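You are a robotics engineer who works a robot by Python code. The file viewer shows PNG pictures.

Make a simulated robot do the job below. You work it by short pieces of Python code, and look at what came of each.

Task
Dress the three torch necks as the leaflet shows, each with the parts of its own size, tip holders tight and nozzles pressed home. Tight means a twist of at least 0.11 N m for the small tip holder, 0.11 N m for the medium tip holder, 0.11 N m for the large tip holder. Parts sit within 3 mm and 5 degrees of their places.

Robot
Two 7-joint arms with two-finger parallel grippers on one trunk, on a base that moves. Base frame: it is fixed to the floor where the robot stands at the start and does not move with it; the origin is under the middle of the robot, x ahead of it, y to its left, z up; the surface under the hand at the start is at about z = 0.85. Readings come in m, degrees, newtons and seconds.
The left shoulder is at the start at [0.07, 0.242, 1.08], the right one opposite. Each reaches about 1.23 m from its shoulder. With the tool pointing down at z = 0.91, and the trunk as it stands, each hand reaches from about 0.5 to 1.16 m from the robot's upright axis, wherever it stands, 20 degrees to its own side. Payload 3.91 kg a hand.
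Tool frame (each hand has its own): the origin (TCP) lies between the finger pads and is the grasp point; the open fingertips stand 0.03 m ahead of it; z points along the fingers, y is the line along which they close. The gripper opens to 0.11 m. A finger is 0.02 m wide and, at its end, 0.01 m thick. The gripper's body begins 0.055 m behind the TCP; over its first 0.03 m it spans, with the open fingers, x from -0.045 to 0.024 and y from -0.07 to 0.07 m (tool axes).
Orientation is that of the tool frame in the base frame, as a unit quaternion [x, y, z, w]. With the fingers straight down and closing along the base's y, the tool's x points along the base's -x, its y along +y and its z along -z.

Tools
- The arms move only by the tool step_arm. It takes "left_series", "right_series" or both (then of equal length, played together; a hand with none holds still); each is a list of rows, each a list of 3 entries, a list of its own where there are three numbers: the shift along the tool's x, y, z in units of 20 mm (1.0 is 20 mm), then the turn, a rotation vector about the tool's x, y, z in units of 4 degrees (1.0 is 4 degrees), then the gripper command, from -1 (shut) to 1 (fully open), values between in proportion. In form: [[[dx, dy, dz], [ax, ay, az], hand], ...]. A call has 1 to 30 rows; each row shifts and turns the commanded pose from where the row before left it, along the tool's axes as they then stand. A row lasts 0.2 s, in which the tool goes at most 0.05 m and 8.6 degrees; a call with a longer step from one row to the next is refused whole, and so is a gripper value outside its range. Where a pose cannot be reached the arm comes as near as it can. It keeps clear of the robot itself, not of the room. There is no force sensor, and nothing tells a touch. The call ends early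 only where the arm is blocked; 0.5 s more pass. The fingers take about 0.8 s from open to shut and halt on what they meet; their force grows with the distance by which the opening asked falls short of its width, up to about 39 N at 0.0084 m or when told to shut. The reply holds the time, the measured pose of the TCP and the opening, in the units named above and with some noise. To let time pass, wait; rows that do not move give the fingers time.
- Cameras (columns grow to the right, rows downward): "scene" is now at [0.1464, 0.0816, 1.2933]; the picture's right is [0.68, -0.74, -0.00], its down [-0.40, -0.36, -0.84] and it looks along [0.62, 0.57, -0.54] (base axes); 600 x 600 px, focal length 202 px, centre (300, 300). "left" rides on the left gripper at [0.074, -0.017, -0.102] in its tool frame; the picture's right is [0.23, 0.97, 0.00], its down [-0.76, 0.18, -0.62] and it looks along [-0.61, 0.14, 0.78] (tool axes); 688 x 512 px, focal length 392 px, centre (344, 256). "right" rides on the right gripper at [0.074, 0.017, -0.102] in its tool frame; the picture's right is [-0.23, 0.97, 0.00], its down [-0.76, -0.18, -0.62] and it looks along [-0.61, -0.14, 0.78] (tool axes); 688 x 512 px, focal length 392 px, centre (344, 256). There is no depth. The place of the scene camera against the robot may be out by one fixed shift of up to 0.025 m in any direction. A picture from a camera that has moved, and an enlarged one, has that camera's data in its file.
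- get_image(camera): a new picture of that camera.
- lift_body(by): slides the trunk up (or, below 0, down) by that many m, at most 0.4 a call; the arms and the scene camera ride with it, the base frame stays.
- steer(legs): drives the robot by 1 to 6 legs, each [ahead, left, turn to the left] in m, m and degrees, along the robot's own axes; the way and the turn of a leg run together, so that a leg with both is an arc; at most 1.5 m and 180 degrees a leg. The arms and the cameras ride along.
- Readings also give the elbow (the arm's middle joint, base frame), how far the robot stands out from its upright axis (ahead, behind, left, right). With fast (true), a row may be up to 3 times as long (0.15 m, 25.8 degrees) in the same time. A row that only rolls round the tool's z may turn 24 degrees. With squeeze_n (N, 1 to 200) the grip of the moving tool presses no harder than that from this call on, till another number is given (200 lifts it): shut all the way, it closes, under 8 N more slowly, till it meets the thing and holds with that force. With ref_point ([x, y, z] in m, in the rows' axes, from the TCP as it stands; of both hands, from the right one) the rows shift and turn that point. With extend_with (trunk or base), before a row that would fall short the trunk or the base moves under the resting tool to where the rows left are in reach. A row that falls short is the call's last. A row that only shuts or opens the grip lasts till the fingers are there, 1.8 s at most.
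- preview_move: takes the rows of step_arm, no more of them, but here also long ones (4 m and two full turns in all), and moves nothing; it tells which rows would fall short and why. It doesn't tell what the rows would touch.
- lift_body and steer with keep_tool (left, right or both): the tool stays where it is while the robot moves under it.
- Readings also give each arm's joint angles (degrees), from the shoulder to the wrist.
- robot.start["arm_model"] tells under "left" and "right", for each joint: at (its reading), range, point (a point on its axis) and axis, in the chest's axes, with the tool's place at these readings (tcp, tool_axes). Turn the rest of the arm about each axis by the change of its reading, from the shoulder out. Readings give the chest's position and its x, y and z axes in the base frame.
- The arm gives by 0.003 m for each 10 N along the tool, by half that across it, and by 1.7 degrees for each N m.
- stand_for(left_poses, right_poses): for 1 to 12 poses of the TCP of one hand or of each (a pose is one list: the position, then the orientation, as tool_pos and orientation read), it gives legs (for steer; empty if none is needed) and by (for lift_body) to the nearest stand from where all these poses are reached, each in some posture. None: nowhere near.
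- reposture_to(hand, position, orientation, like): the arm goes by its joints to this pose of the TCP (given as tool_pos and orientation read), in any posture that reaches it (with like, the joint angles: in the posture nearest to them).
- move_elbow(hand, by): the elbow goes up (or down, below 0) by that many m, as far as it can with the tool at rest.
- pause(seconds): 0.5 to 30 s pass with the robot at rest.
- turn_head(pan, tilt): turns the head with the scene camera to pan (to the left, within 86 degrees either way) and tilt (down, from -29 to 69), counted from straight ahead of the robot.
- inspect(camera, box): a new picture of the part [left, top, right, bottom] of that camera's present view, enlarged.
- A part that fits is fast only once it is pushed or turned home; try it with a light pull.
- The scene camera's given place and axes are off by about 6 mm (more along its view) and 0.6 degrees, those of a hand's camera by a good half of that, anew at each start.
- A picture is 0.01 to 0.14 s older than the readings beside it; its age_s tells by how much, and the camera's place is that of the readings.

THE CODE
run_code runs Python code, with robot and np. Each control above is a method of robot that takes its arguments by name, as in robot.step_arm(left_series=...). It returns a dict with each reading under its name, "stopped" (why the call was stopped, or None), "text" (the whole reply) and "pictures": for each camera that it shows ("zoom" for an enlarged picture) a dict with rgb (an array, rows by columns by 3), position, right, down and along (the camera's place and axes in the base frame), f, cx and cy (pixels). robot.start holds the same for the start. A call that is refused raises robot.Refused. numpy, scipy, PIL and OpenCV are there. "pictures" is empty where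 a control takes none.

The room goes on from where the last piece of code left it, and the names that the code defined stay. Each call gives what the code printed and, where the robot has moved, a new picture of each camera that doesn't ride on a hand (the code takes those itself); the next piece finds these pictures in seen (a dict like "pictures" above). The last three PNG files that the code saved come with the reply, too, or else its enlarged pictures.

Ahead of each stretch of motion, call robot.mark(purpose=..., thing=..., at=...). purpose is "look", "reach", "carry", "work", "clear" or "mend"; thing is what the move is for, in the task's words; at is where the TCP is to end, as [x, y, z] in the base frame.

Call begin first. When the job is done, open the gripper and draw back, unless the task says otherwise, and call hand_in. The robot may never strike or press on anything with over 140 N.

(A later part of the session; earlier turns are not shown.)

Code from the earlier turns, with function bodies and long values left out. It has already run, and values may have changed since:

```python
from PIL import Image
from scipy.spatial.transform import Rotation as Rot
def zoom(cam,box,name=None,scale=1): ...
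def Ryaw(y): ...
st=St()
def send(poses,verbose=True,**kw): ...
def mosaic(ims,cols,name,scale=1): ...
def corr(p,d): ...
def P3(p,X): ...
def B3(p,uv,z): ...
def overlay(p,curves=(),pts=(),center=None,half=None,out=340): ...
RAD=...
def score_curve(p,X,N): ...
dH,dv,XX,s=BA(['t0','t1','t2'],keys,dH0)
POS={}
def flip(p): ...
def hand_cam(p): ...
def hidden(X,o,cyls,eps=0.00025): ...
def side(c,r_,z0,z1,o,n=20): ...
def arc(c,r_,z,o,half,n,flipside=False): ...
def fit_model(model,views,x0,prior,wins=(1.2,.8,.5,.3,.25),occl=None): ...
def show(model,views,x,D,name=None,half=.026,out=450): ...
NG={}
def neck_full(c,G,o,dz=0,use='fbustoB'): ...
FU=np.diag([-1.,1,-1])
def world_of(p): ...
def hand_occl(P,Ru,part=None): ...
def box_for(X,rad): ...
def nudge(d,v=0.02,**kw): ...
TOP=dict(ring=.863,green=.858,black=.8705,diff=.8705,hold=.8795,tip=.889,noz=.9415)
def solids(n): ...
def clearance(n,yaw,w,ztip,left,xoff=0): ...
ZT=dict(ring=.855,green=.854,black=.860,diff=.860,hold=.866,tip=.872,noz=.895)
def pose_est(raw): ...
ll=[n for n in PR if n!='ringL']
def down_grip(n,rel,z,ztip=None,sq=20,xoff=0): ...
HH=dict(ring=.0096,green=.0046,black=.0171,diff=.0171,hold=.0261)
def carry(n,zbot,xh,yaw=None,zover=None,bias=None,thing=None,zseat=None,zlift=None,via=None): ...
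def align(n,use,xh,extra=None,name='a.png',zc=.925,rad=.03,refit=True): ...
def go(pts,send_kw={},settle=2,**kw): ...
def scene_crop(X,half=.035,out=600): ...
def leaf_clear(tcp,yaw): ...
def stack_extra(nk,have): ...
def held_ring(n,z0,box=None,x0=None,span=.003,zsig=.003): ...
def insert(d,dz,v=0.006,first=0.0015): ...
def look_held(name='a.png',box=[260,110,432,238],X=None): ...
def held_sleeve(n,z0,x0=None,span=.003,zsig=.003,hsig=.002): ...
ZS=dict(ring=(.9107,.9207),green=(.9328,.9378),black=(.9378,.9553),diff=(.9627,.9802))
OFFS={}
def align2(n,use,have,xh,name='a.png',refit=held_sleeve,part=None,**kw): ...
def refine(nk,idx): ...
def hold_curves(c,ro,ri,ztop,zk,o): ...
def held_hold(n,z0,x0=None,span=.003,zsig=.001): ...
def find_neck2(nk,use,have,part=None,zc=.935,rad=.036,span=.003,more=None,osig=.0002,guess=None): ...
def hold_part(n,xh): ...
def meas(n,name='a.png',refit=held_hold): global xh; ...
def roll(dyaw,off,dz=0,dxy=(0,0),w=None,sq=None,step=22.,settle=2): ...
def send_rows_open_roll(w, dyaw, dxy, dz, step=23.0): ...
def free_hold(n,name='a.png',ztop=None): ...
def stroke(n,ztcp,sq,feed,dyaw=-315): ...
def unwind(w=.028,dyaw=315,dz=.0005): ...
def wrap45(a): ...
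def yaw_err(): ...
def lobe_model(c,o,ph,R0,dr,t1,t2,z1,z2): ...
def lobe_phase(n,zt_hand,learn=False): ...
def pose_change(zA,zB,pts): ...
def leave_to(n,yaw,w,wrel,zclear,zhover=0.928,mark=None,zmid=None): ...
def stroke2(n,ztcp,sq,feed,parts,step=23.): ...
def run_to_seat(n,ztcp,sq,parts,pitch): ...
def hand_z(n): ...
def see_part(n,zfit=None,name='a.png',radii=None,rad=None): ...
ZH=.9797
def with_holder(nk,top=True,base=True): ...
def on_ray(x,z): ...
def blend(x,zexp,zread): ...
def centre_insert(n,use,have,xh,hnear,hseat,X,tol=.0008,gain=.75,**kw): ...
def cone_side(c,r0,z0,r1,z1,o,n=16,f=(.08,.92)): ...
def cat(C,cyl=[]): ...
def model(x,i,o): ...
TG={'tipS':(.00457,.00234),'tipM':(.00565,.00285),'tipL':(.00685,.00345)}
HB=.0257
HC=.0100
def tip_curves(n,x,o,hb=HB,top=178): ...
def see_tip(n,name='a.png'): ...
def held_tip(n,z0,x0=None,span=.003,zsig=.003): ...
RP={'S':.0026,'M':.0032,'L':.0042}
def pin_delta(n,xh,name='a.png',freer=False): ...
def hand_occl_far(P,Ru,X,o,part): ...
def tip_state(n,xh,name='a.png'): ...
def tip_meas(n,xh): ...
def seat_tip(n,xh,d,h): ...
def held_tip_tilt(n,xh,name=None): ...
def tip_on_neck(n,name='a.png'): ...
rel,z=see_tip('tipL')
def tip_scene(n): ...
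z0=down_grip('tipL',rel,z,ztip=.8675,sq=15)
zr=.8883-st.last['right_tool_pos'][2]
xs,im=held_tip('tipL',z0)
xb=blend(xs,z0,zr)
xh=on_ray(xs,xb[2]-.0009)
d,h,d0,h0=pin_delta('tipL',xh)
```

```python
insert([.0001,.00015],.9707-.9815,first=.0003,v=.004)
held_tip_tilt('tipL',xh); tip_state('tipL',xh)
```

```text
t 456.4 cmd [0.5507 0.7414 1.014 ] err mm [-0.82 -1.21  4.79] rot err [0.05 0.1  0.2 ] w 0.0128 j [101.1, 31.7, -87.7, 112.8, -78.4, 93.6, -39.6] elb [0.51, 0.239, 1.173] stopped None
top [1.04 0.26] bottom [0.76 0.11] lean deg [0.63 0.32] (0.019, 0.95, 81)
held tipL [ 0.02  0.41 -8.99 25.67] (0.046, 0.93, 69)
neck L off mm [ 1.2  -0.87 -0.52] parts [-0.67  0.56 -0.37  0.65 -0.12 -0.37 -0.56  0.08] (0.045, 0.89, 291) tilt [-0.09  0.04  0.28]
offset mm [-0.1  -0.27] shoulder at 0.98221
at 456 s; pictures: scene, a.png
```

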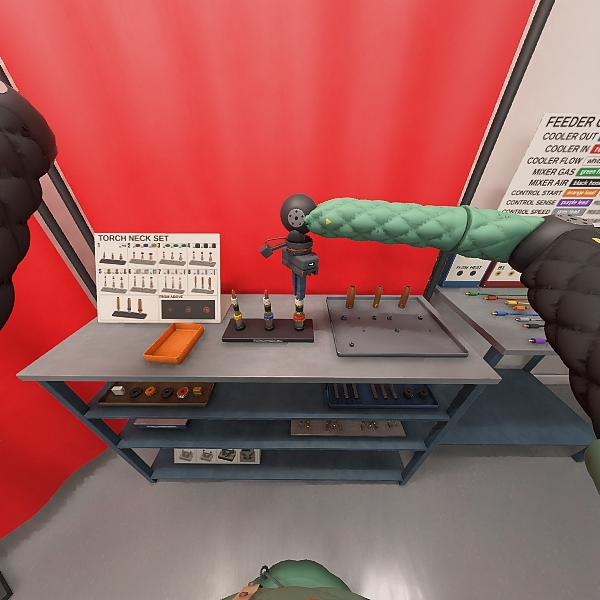

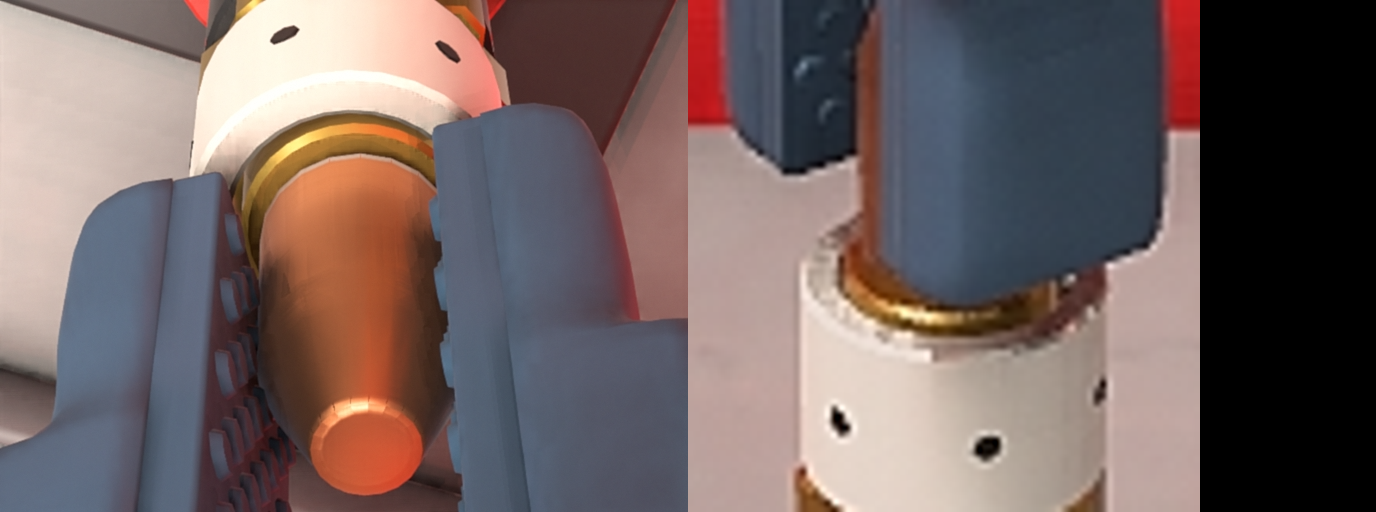

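```python
robot.mark(purpose="work",thing="large contact tip",at=[float(st.p[0]),float(st.p[1]),float(st.p[2]-.0015)])
nudge([0,0,-.0015],v=.004,nmin=1)
held_tip_tilt('tipL',xh); tip_state('tipL',xh)
```

```text
t 457.1 cmd [0.5507 0.7414 1.0125] err mm [-1.52 -2.01  4.39] rot err [0.2  0.16 0.31] w 0.0128 j [100.9, 31.9, -87.7, 112.9, -78.6, 93.4, -39.7] elb [0.5114, 0.239, 1.171] stopped None
top [1.05 0.25] bottom [-1.03 -0.14] lean deg [4.63 0.87] (0.023, 0.87, 77)
held tipL [  0.92   0.29 -10.23  25.49] (0.03, 0.88, 69)
neck L off mm [-0.37  0.06 -0.09] parts [-0.68  0.53 -0.38  0.63 -0.12 -0.36 -0.55  0.02] (0.046, 0.95, 282) tilt [0.16 0.1  0.27]
offset mm [-0.12 -0.04] shoulder at 0.98046
at 457 s; pictures: scene, a.png
```

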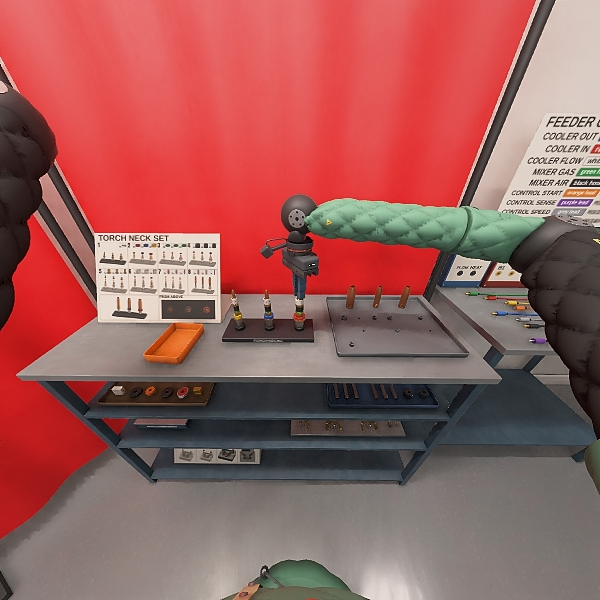

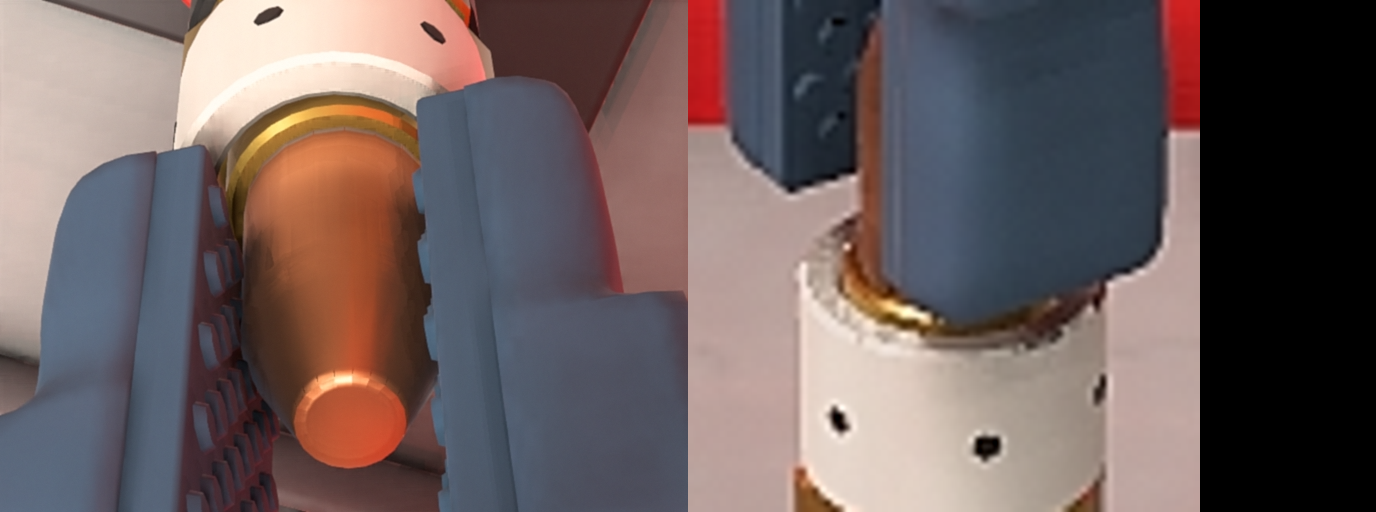

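```python
raw=zoom("right",box_for(np.r_[NG['L'][:2]+[-.004,.005],.981],.008)); p=corr(raw,dH); P,Ru=world_of(raw)
x,P1,Ru1,im2=find_neck2('L','boB',['ring','green','black','diff'],part=[(xh,TG['tipL'][0],xh[2]-HH['tip'],xh[2])],more=with_holder('L',base=False),zc=.955,rad=.04,osig=.0001)
c=P+Ru@(Ru1.T@(np.r_[x[:2],x[2]]-P1)); o=np.array(p['position'])
im=overlay(p,[arc(c,.00842,c[2]+ZH,o,70,60)[0],arc(c,.00792,c[2]+ZH+.0005,o,70,60)[0],arc(c,.0069,c[2]+ZH+.001,o,70,60)[0]],[],P3(p,np.r_[c[:2]+[-.004,.005],c[2]+ZH])[0],150,out=700)
mosaic([im,Image.fromarray(raw['rgb'])],2,'a.png')
```

```text
neck L off mm [-0.37  0.06 -0.1 ] parts [-0.69  0.54 -0.38  0.62 -0.12 -0.36 -0.56  0.02] (0.049, 0.93, 282) tilt [0.16 0.1  0.27]
at 457 s; pictures: a.png
```

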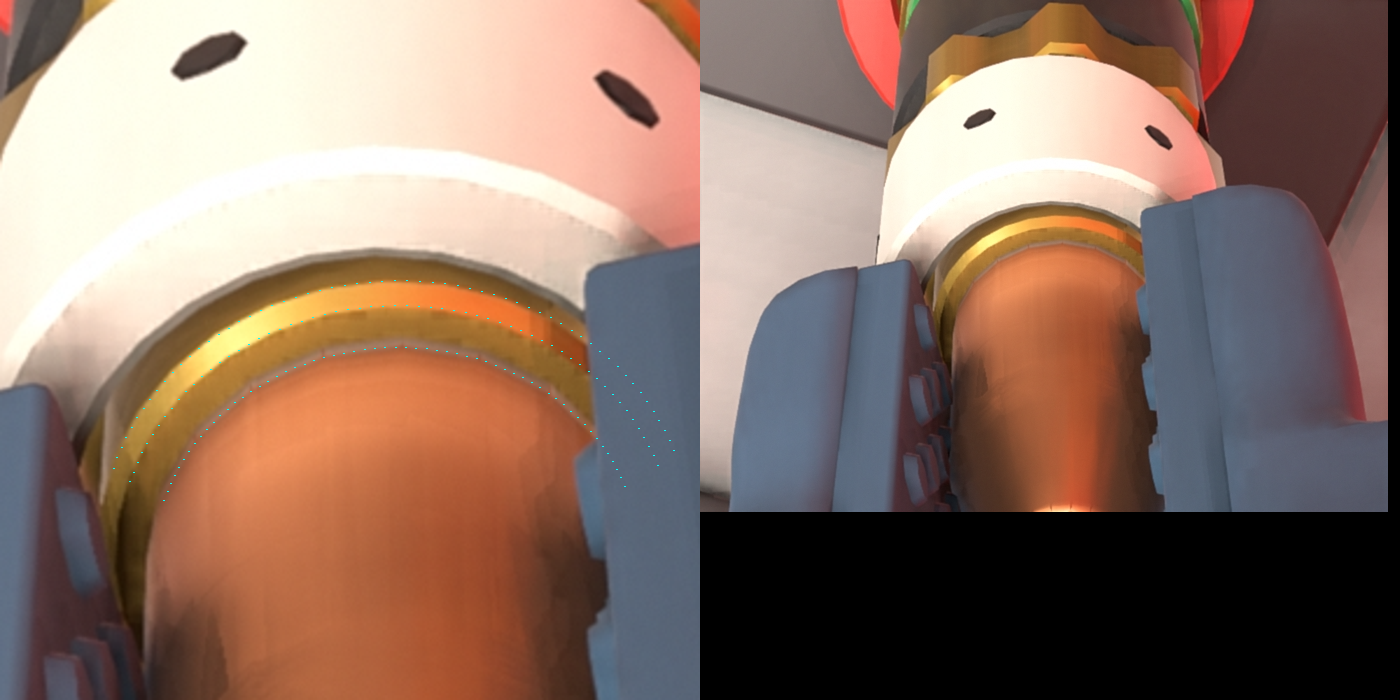

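```python
ll.remove('tipL'); ZT['noz']=.892
print([(n,clearance(n,-60,w_,.892,ll)) for n,w_ in (('nozS',.035),('nozM',.039),('nozL',.044))])
leave_to('nozS',-60,.035,.024,1.043,zhover=.975,zmid=1.035,mark=("large contact tip","small nozzle"))
mosaic([tip_scene('tipS'),tip_scene('tipM'),tip_scene('tipL')],3,'b.png',scale=.75)
raw=zoom("right",box_for(np.r_[POS['nozS'][:2],.905],.04))
mosaic([raw['rgb'],robot.get_image(camera="right")['pictures']['right']['rgb']],2,'a.png')
```

```text
[('nozS', (0.02400000000000002, 'rim')), ('nozM', (0.02400000000000002, 'rim')), ('nozL', (0.02400000000000002, 'rim'))]
t 458.2 cmd [0.5507 0.7414 1.0125] err mm [-2.12 -1.41  2.39] rot err [ 0.05  0.1  -0.16] w 0.0241 j [100.8, 31.9, -87.8, 113.1, -78.7, 93.3, -39.1] elb [0.5146, 0.2371, 1.1702] stopped None
t 462.1 cmd [0.7347 0.4741 0.9742] err mm [-2.2 -0.8  2.3] rot err [0.06 0.1  0.16] w 0.0347 j [97.3, 52.0, -89.9, 100.1, -84.8, 94.6, -62.8] elb [0.4236, 0.0751, 1.1296] stopped None
tipS side off mm -0.59 lean deg 0.37 height err mm 0.88 (0.042, 0.96, 120)
tipM side off mm -1.04 lean deg 1.4 height err mm -1.11 (0.058, 0.81, 113)
tipL side off mm 0.26 lean deg 0.19 height err mm 0.97 (0.037, 0.88, 118)
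at 462 s; pictures: scene, b.png, a.png
```

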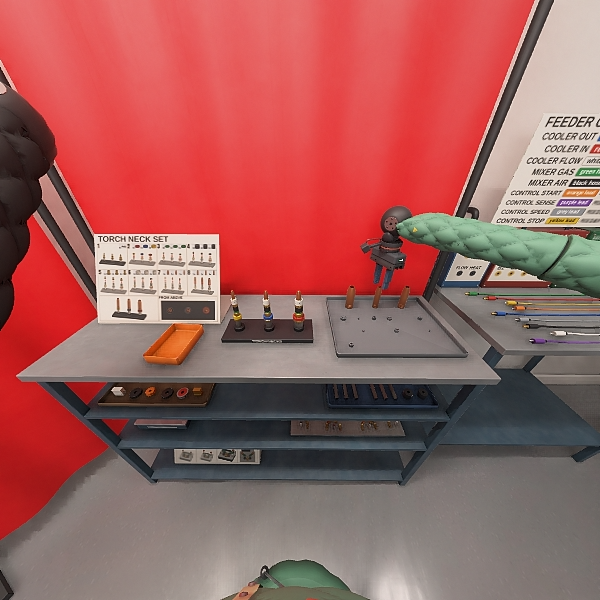

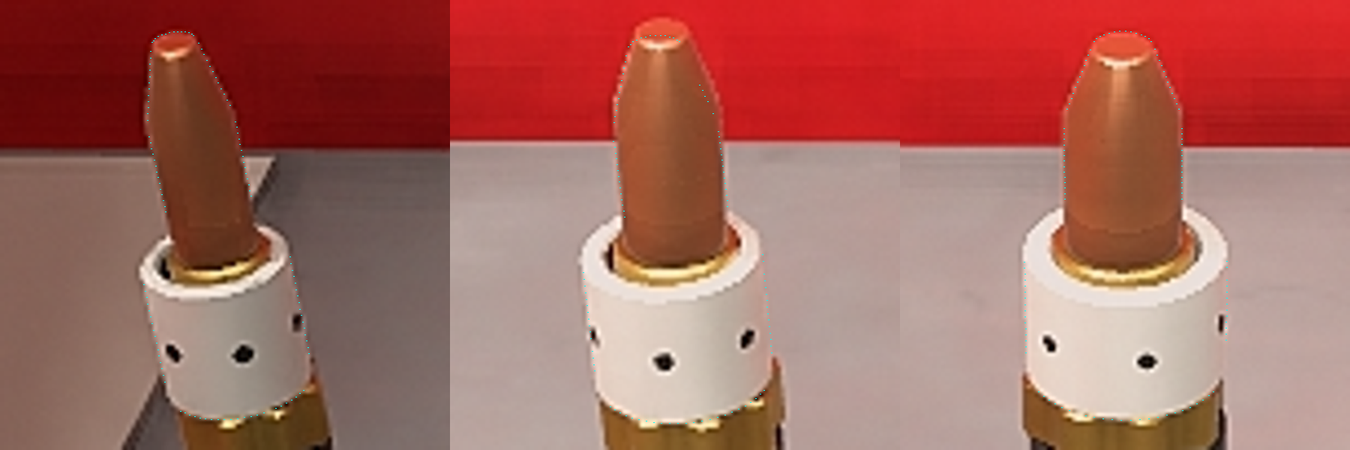

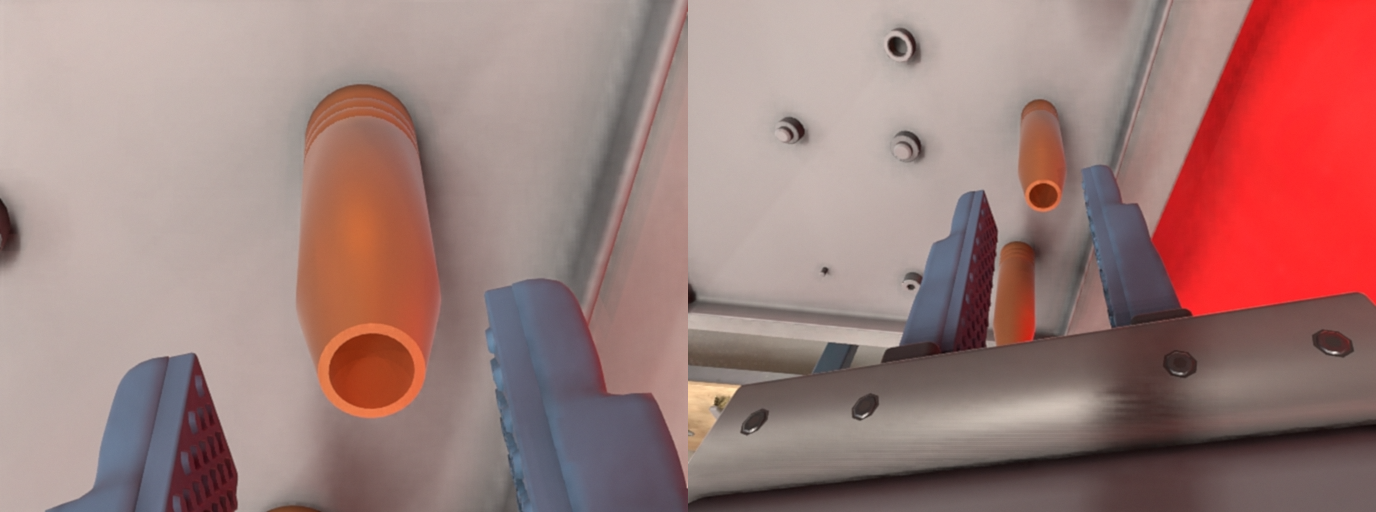

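```python
NZ={'nozS':[.0104,.0073,.0058],'nozM':[.0123,.0087,.0072],'nozL':[.0147,.0104,.0089]}; NH=.0875; NC=.0180
def noz_curves(n,c,zt,o,cb=None,h=None,g=None):
    rb,ro,ri=NZ[n] if g is None else g; h=NH if h is None else h; cb=c if cb is None else cb
    S=side(c,rb,zt-h+.018,zt-NC-.002,o,24); X=S[0].copy(); X[:,:2]+=np.outer((zt-X[:,2])/h,cb[:2]-c[:2])
    return [arc(c,ro,zt,o,178,70),arc(c,ri,zt,o,178,60),(X,S[1]),arc(cb,rb,zt-h,o,70,36)]
def see_noz(n,name='a.png'):
    raw=zoom("right",box_for(np.r_[POS[n][:2],.908],.04)); p=corr(raw,dH); P,Ru=world_of(raw); occ=hand_occl(P,Ru); o=np.array(p['position'])
    model=lambda x,i,o: cat(noz_curves(n,x[:2],x[2],o,h=x[6],g=x[3:6]))
    x0=np.r_[POS[n][:2],.941,NZ[n],NH]; X,N,_c=model(x0,0,o); g=np.arange(-.004,.0041,.00025); _s,a,b=max((score_curve(p,X+[a,b,0],N),a,b) for a in g for b in g); x0[:2]+=[a,b]
    x,D,q=fit_model(model,[p],x0,np.array([.003,.003,.00005,.001,.001,.001,.003]),wins=(1.,.7,.5,.4,.3),occl=occ); NZ[n]=list(x[3:6])
    z=(st.last['right_tool_pos'][2]+P[2])/2
    X=B3(p,P3(p,x[:3]-[0,0,.03]),.941-.03+(P[2]-z))[0]; rel=X[:2]-P[:2]-(Ru@np.array([0,0,-.015]))[:2]
    print(n,x[:2],(x[2:]*1000).round(2),q,'z',P[2],z,'rel',(rel*1000).round(2),'tilt',np.degrees(Rot.from_matrix(Ru@(Ryaw(st.yaw)@FU).T).as_rotvec()).round(2))
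    mosaic(show(model,[p],x,D,out=600)+[robot.get_image(camera="right")['pictures']['right']['rgb']],2,name)
    return rel,z
rel,z=see_noz('nozS')
```

```text
nozS [0.7365 0.4742] [941.    10.56   7.12   5.67  87.38] (0.032, 1.0, 214) z 0.9767365683265982 0.9766182841632991 rel [2.62 0.33] tilt [-0.03 -0.01  0.04]
at 462 s; pictures: a.png
```

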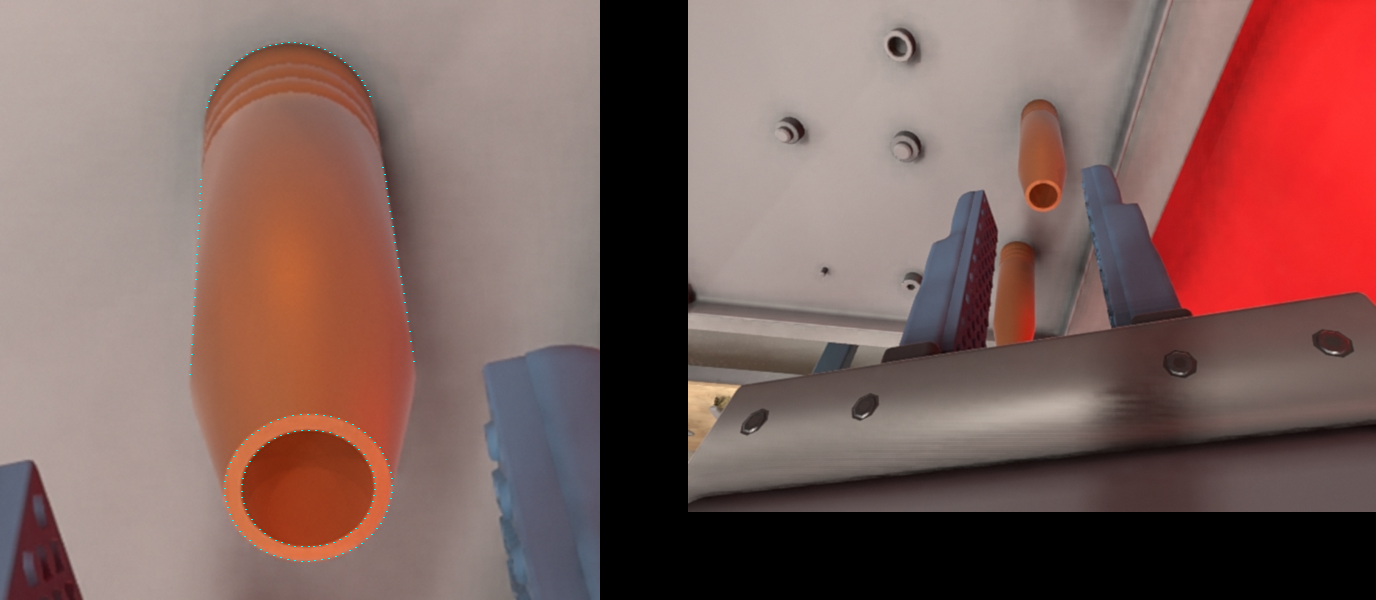

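```python
TOP['noz']=.9414; HH['noz']=.088
def held_noz(n,z0,x0=None,span=.003,zsig=.003):
    pf=hand_cam(robot.get_image(camera="right")['pictures']['right'])
    uv=P3(pf,np.array([[.012,0,z0],[-.016,0,z0-NH]])); u,v_=uv.mean(0); hh=abs(uv[0,1]-uv[1,1])/2+8; hw=hh*688/512
    p=hand_cam(zoom("right",[u-hw,v_-hh,u+hw,v_+hh])); o=np.array(p['position'])
    model=lambda x,i,o: cat(noz_curves(n,x[:2],x[2],o,cb=x[3:5]))
    x1=np.r_[0,0,z0,0,0] if x0 is None else np.array(x0)
    if x0 is None:
        X,N,_c=model(x1,0,o); _s,a,b=max((score_curve(p,X[:130]+[a,b,0],N[:130]),a,b) for a in np.arange(-span,span+1e-9,.00025) for b in np.arange(-.001,.0011,.00025)); x1[:2]+=[a,b]; x1[3:]+=[a,b]
    x,D,q=fit_model(model,[p],x1,np.array([.01,.01,zsig,.01,.01]),wins=(1.,.7,.5,.35,.25),occl=hand_occl(np.zeros(3),np.eye(3)))
    print('held',n,'top',(x[:3]*1000).round(2),'bottom',(x[3:]*1000).round(2),'lean deg',np.degrees((x[:2]-x[3:])/NH).round(2),q); return x,show(model,[p],x,D,out=640)[0]
z0=down_grip('nozS',rel,z,ztip=.892,sq=20); zr=.941-st.last['right_tool_pos'][2]; print(z0,zr)
xn,im=held_noz('nozS',z0)
mosaic([im,scene_crop(np.r_[POS['nozS'][:2],.9],.06,640)[0]],2,'a.png')
```

```text
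t 463.8 cmd [0.7373 0.4744 0.9196] err mm [-2.12 -0.73  1.12] rot err [0.11 0.2  0.16] w 0.0347 j [95.2, 52.1, -92.8, 100.3, -86.9, 90.5, -63.0] elb [0.4269, 0.0713, 1.1099] stopped None
t 465.0 cmd [0.7373 0.4744 0.9196] err mm [-2.62 -0.53  0.82] rot err [0.16 0.04 0.16] w 0.0212 j [95.2, 52.1, -92.7, 100.3, -86.9, 90.4, -62.9] elb [0.4269, 0.0713, 1.1099] stopped None
0.019000000000000017 0.02059999999999995
held nozS top [ 0.87  0.27 20.36] bottom [0.77 0.19] lean deg [0.06 0.05] (0.012, 1.0, 173)
at 465 s; pictures: scene, a.png
```

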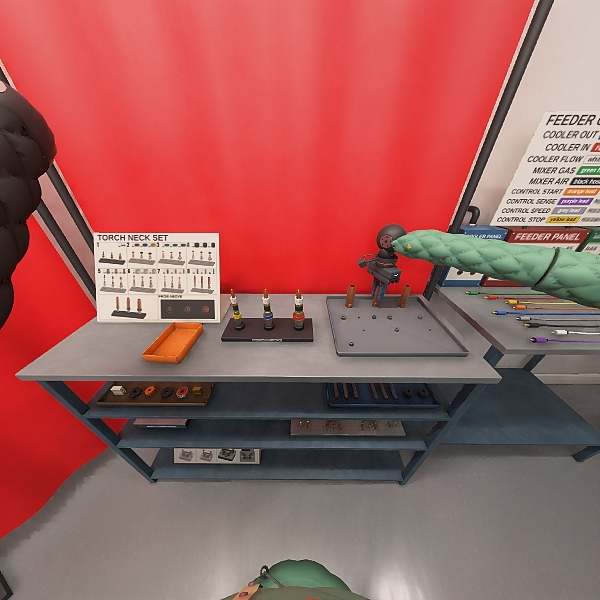

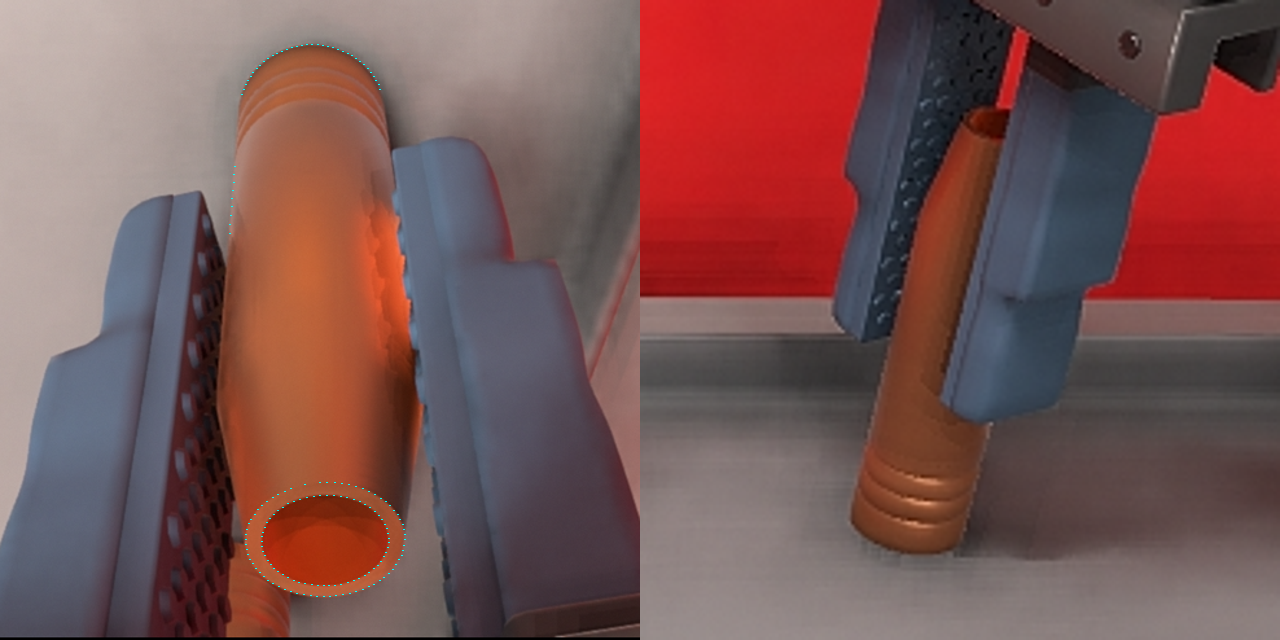

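```python
xh=np.array([xn[3]*.5+xn[0]*.5,.00022,xn[2]])
NB_=np.array([-.0016,-.0010,.001])
carry('nozS',0.999,xh,thing="small nozzle",zseat=.9207,zover=1.005)
def noz_scene(n,hb,show_=True):
    "side offset (neck minus nozzle bottom, to the camera's left), lean, bottom height"
    nk=n[-1]; zc=(hb+.95)/2+.01; ps=scene_crop(np.r_[NG[nk][:2],zc])[1]; rb=NZ[n][0]; rd=RAD['diff'+nk][0]; rr=RAD['ring'+nk][0]; R_=np.array(ps['right']); D_=np.array(ps['down']); o=np.array(ps['position'])
    v=np.r_[NG[nk][:2],0]-np.r_[o[:2],0]; v/=np.linalg.norm(v); lf=np.array([-v[1],v[0],0])
    def model(x,i,o):
        c=np.r_[NG[nk][:2],0]+x[0]*R_+x[1]*D_; b=c-x[2]*lf; z0=c[2]+x[4]
        X,N,cyl=neck_full(c[:2],NG[nk][2:14],o,dz=c[2],use='bo'); C=[(X,N)]
        for k in ('ring','black','diff'):
            e=c[:2]+OFFS.get(k+nk,np.zeros(2)); r_=RAD[k+nk][0]; za,zb=ZS[k]; C+=[side(e,r_,za+.001+c[2],zb-.001+c[2],o,14)]; cyl=cyl+[(e[0],e[1],r_,za+c[2],zb+c[2])]
            if k!='black': C+=[arc(e,r_,za+.0005+c[2],o,60,20)]
        T=[side(b,rb,z0+.017,z0+.034,o,16),side(b,rb,z0+.001,z0+.004,o,5),arc(b,rb,z0+.0005,o,70,30)]
        T=[(X+np.outer(X[:,2]-z0,lf)*x[3]*10,N) for X,N in T]
        return cat(C+T,cyl+[(b[0],b[1],rb,z0+.0005,z0+.07)])
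    x0=np.r_[0,0,0,0,hb]; X,N,cyl=model(x0,0,o); m=~hidden(X,o,cyl); m[-72:]=False; g=np.arange(-.003,.0031,.00025)
    _s,a,b=max((score_curve(ps,X[m]+a*R_+b*D_,N[m]),a,b) for a in g for b in g); x0[:2]=[a,b]
    X,N,cyl=model(x0,0,o); _s,a,b=max((score_curve(ps,X[-72:]-a*lf+[0,0,b],N[-72:]),a,b) for a in np.arange(-.004,.0041,.00025) for b in np.arange(-.002,.0021,.00025)); x0[2]=a; x0[4]+=b
    x,D,q=fit_model(model,[ps],x0,np.array([.003,.003,.003,.003,.003]),wins=(1.,.8,.6,.5))
    print('scene: neck left of nozzle mm',round(x[2]*1000,2),'lean left deg',round(np.degrees(x[3]*10),2),'bottom',round(x[4],5),q)
    return x[2],lf[:2],x[4],show(model,[ps],x,D,out=640)[0]
def noz_delta(n,xn,name='a.png'):
    nk=n[-1]; x2,im1=held_noz(n,xn[2],x0=xn,zsig=.001); zb=x2[2]-.088
    part=[(np.r_[x2[3:5],0],NZ[n][0],zb,x2[2])]
    x,P,Ru,im2=find_neck2(nk,'boB',['ring','green','black','diff'],part=part,zc=.935,rad=.045,osig=.0001)
    B=P+Ru@np.r_[x2[3:5],zb]; d=x[:2]-B[:2]; h=B[2]-x[2]; print('hand: delta mm',(d*1000).round(2),'bottom',round(h,5))
    s,lf,hs,im3=noz_scene(n,h)
    a=np.radians(st.yaw); ah=np.array([np.cos(a),np.sin(a)]); hl=np.array([-ah[1],ah[0]])
    A=np.array([hl/.1,ah/.6,lf/.25]); dd=np.linalg.lstsq(A,np.array([hl@d/.1,ah@d/.6,s/.25]),rcond=None)[0]
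    print('both: delta mm',(dd*1000).round(2),' hand alone along scene-left',round(lf@d*1000,2))
    mosaic([im2,im3],2,name); return dd,h,x2
d,h,x2=noz_delta('nozS',xn)
```

```text
t 470.8 cmd [0.5236 0.9306 1.0656] err mm [-2.05 -2.13  1.66] rot err [ 0.1  -0.06  0.16] w 0.0212 j [104.9, 11.6, -87.0, 98.0, -75.2, 93.6, -23.9] elb [0.5284, 0.4259, 1.2208] stopped None
held nozS top [ 0.94  0.24 20.3 ] bottom [0.79 0.22] lean deg [0.1  0.02] (0.022, 0.98, 173)
neck S off mm [ 0.09 -2.09  0.77] parts [ 0.41 -0.29 -0.14 -0.06 -0.31  0.02 -0.4   0.9 ] (0.055, 0.92, 369) tilt [-0.04 -0.04  0.18]
hand: delta mm [ 0.87 -0.95] bottom 0.99969
scene: neck left of nozzle mm -0.85 lean left deg -0.52 bottom 0.99861 (0.049, 0.96, 217)
both: delta mm [ 0.7  -0.65]  hand alone along scene-left -1.26
at 471 s; pictures: scene, a.png
```

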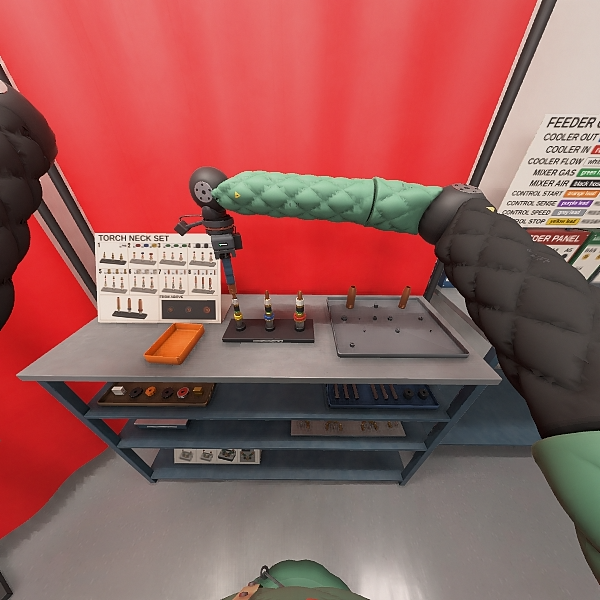

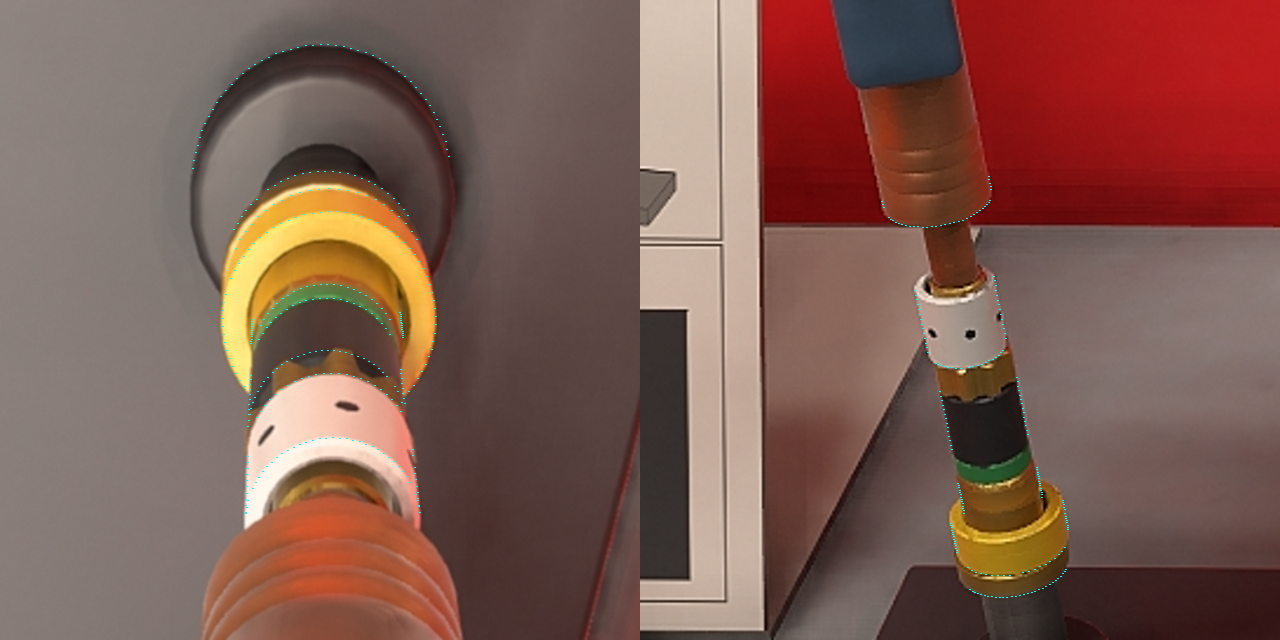

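```python
insert([.0005,-.0004],.9828-.9993,first=.003,v=.008)
d,h,x2=noz_delta('nozS',xn)
```

```text
t 472.0 cmd [0.5241 0.9302 1.0491] err mm [-3.05 -1.23  3.16] rot err [0.06 0.1  0.16] w 0.0212 j [104.0, 11.8, -87.6, 98.6, -76.1, 92.8, -23.7] elb [0.5316, 0.4216, 1.2141] stopped None
held nozS top [ 0.82  0.26 20.44] bottom [0.78 0.23] lean deg [0.03 0.02] (0.019, 0.99, 172)
neck S off mm [ 0.62 -2.02 -0.29] parts [ 0.37 -0.27 -0.19 -0.02 -0.37  0.08 -0.52  0.86] (0.066, 0.89, 320) tilt [-0.12 -0.13  0.13]
hand: delta mm [1.07 0.26] bottom 0.98413
scene: neck left of nozzle mm 0.24 lean left deg 0.62 bottom 0.98209 (0.046, 0.94, 217)
both: delta mm [0.84 0.66]  hand alone along scene-left -0.3
at 472 s; pictures: scene, a.png
```

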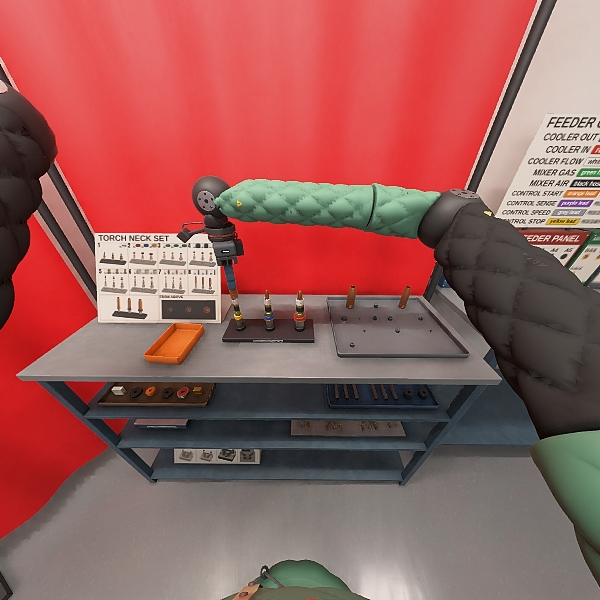

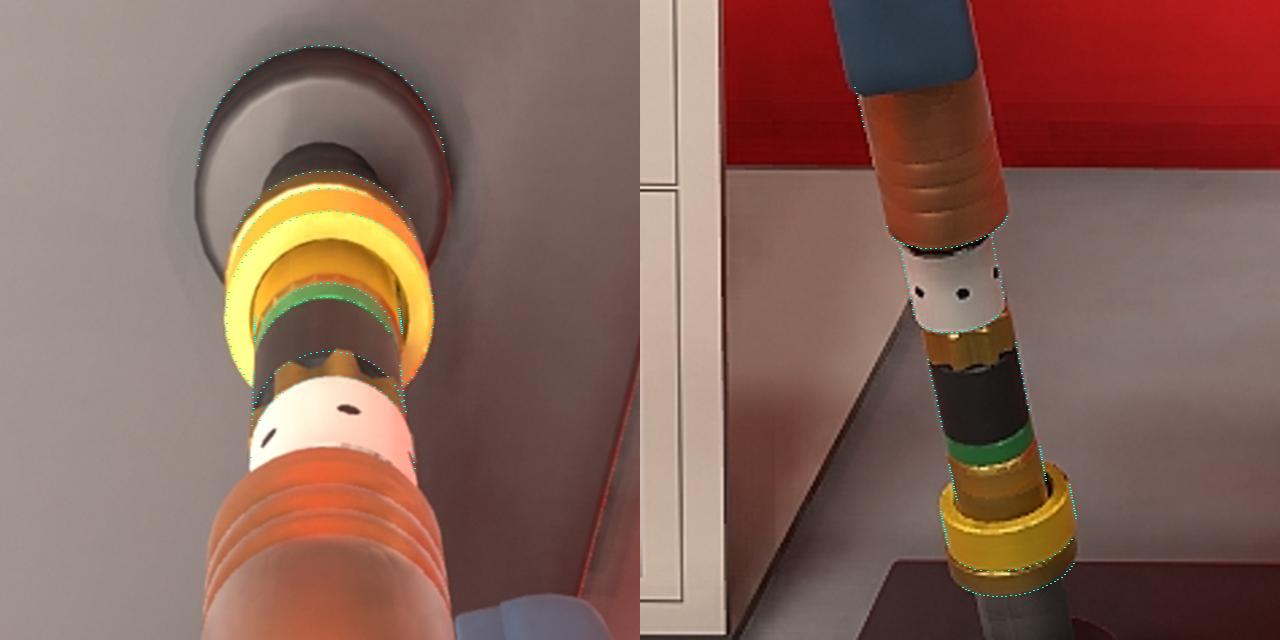

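```python
insert([.00055,.00085],.9755-.9835,first=.0008,v=.005)
d,h,x2=noz_delta('nozS',xn)
```

```text
t 472.9 cmd [0.5246 0.9311 1.0411] err mm [-2.9  -1.48  2.86] rot err [0.06 0.1  0.16] w 0.0212 j [103.6, 11.7, -87.9, 98.7, -76.6, 92.5, -23.6] elb [0.5327, 0.4246, 1.2107] stopped None
held nozS top [ 0.82  0.26 20.43] bottom [0.77 0.23] lean deg [0.03 0.02] (0.02, 0.98, 173)
neck S off mm [ 0.17 -0.4  -0.28] parts [ 0.39 -0.28 -0.17 -0.04 -0.32  0.06 -0.42  0.8 ] (0.045, 0.93, 316) tilt [ 0.02 -0.    0.11]
hand: delta mm [ 0.13 -0.74] bottom 0.97659
scene: neck left of nozzle mm -0.52 lean left deg -0.22 bottom 0.97623 (0.04, 0.95, 203)
both: delta mm [ 0.05 -0.6 ]  hand alone along scene-left -0.7
at 473 s; pictures: scene, a.png
```

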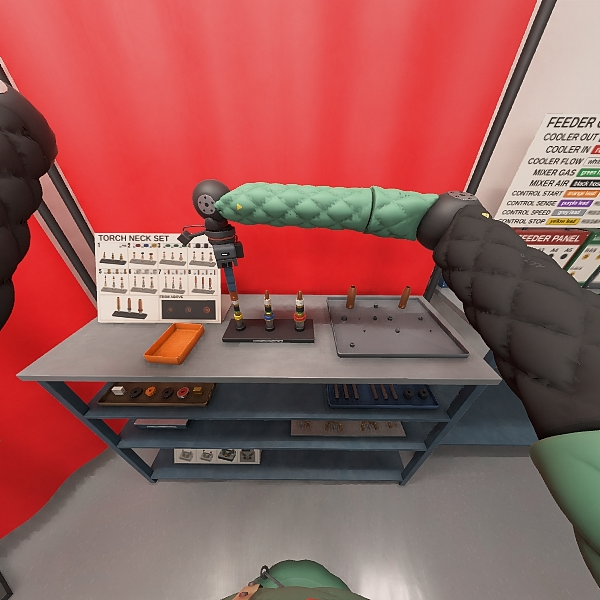

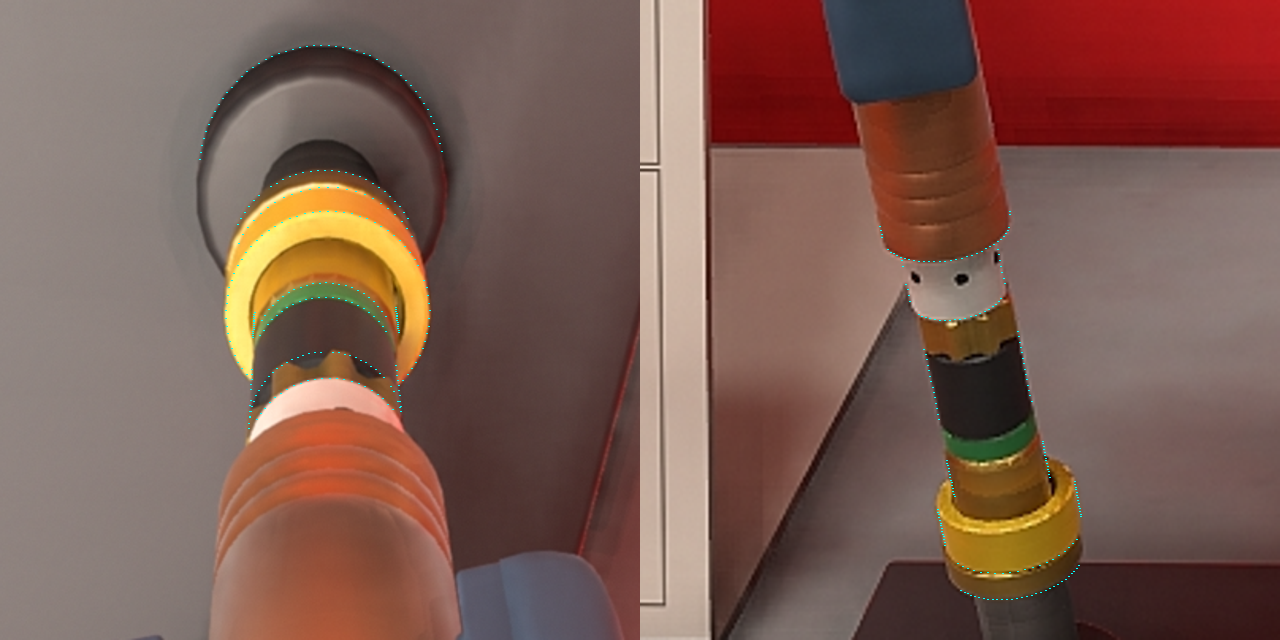

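```python
insert([0,-.0004],.9345-.9764,first=.003,v=.008)
def noz_state(n,xn,name='a.png'):
    nk=n[-1]; x2,im1=held_noz(n,xn[2],x0=xn,zsig=.002); zb=x2[2]-.088
    part=[(np.r_[x2[3:5],0],NZ[n][0],zb,x2[2])]
    x,P,Ru,im2=find_neck2(nk,'bo',['ring'],part=part,zc=.905,rad=.04,osig=.0001)
    B=P+Ru@np.r_[x2[3:5],zb]; d=x[:2]-B[:2]; h=B[2]-x[2]; print('hand: delta mm',(d*1000).round(2),'bottom',round(h,5))
    mosaic([im2,scene_crop(np.r_[NG[nk][:2],.928],.028,640)[0]],2,name); return d,h,x2
d,h,x2=noz_state('nozS',xn)
```

```text
t 475.0 cmd [0.5246 0.9307 0.9992] err mm [-3.9  -1.08  6.06] rot err [-0.02 -0.26 -0.  ] w 0.0212 j [101.9, 11.8, -90.2, 99.8, -78.8, 90.0, -23.0] elb [0.537, 0.4268, 1.1951] stopped None
held nozS top [ 0.69  0.27 20.56] bottom [0.75 0.3 ] lean deg [-0.04 -0.02] (0.019, 0.99, 173)
neck S off mm [-1.12 -1.75  1.34] parts [ 0.41 -0.32] (0.023, 0.96, 98) tilt [-0.01 -0.19  0.05]
hand: delta mm [ 0.9  -0.63] bottom 0.93711
at 475 s; pictures: scene, a.png
```

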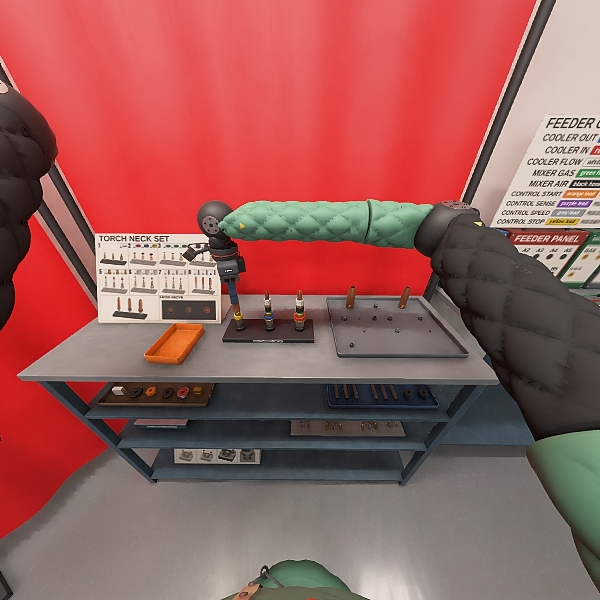

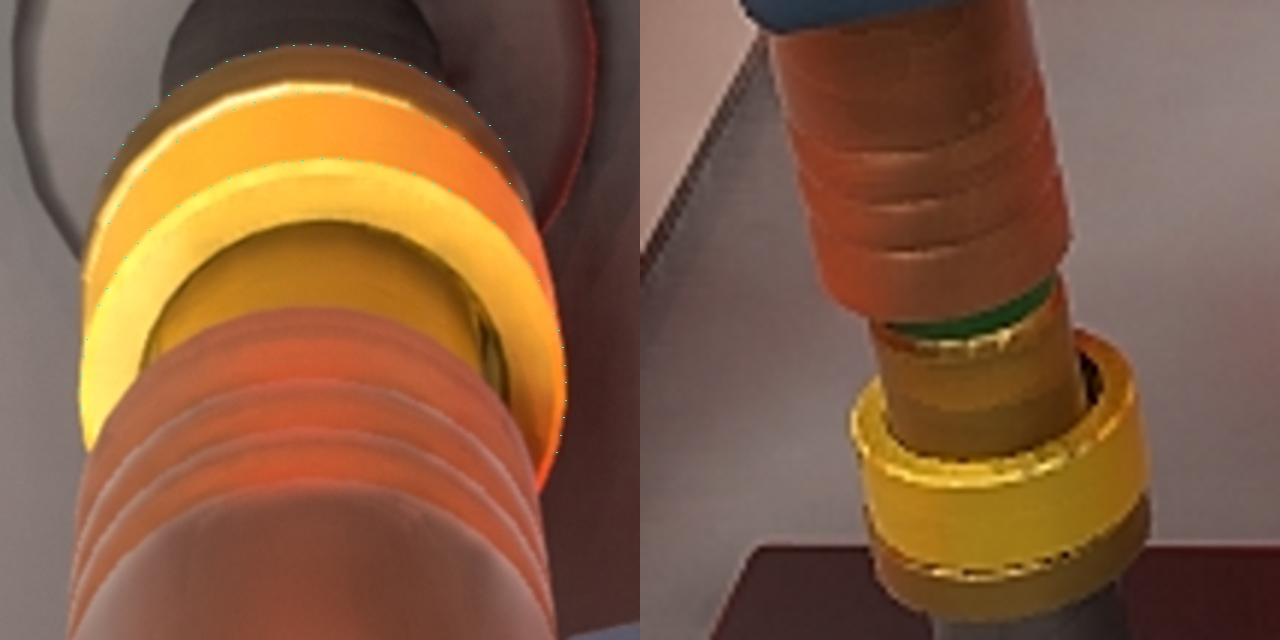

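```python
insert([.0009,-.0006],-.0045,first=0.,v=.003)
d,h,x2=noz_state('nozS',xn)
```

```text
t 476.1 cmd [0.5255 0.9301 0.9947] err mm [-2.7  -0.88  3.16] rot err [-0.1   0.06 -0.  ] w 0.021 j [101.4, 11.8, -90.5, 99.8, -79.1, 89.8, -23.2] elb [0.5366, 0.4245, 1.186] stopped None
held nozS top [ 1.78  0.31 20.1 ] bottom [ 0.14 -0.08] lean deg [1.07 0.25] (0.029, 0.98, 174)
neck S off mm [-0.07 -0.2   0.89] parts [ 0.36 -0.31] (0.022, 0.97, 98) tilt [-0.17 -0.09  0.17]
hand: delta mm [0.03 0.02] bottom 0.92836
at 476 s; pictures: scene, a.png
```

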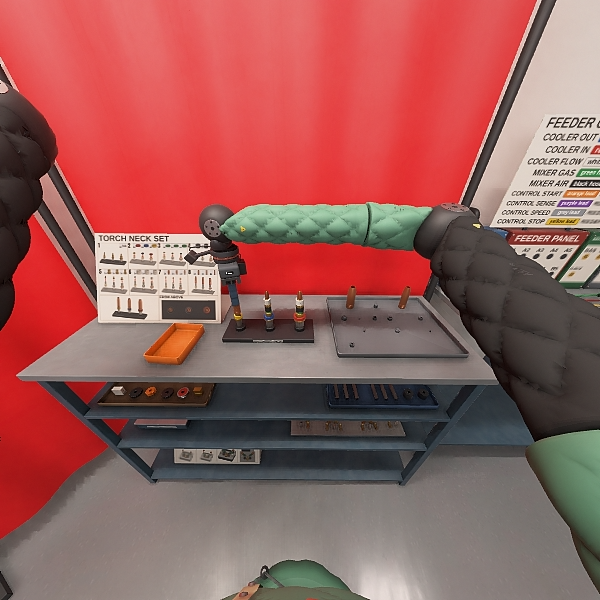

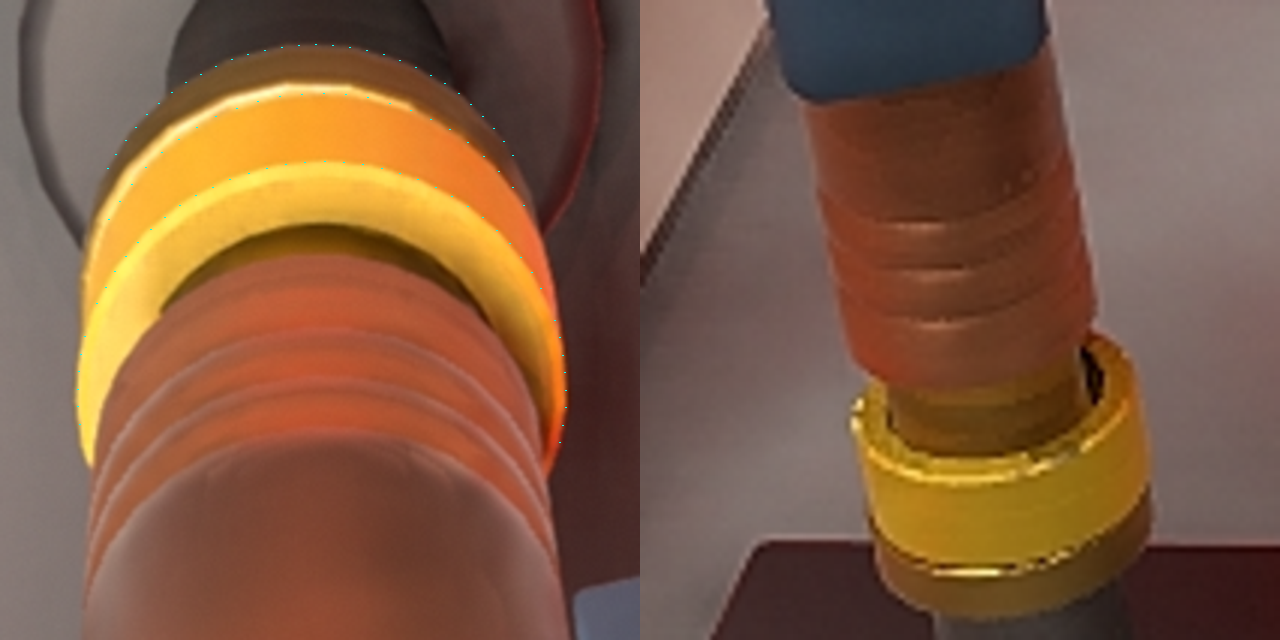

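```python
robot.mark(purpose="work",thing="small nozzle",at=[float(st.p[0]),float(st.p[1]),float(st.p[2]-.0077)])
p0=st.p.copy(); R=st.R.copy(); dl=np.array([-.0004,.0006,0])
rows=[(p0+dl*min(1,k/2)+[0,0,-z_],R,0.0) for k,z_ in enumerate([0,.001,.003,.0055,.008,.0105,.012,.013,.013,.013])]
send(rows,squeeze_n=200)
d,h,x2=noz_state('nozS',xn)
```

```text
t 478.1 cmd [0.5251 0.9307 0.9817] err mm [-3.5  -0.78  7.76] rot err [-0.36  0.07 -0.  ] w 0.0206 j [101.0, 11.6, -91.0, 99.8, -79.7, 89.6, -23.0] elb [0.5378, 0.4281, 1.1812] stopped None
held nozS top [ 1.26  0.22 20.41] bottom [0.53 0.18] lean deg [0.48 0.02] (0.019, 0.98, 172)
neck S off mm [0.76 0.27 0.84] parts [ 0.39 -0.3 ] (0.025, 0.96, 98) tilt [-0.42 -0.12  0.08]
hand: delta mm [ 0.09 -0.02] bottom 0.92006
at 478 s; pictures: scene, a.png
```

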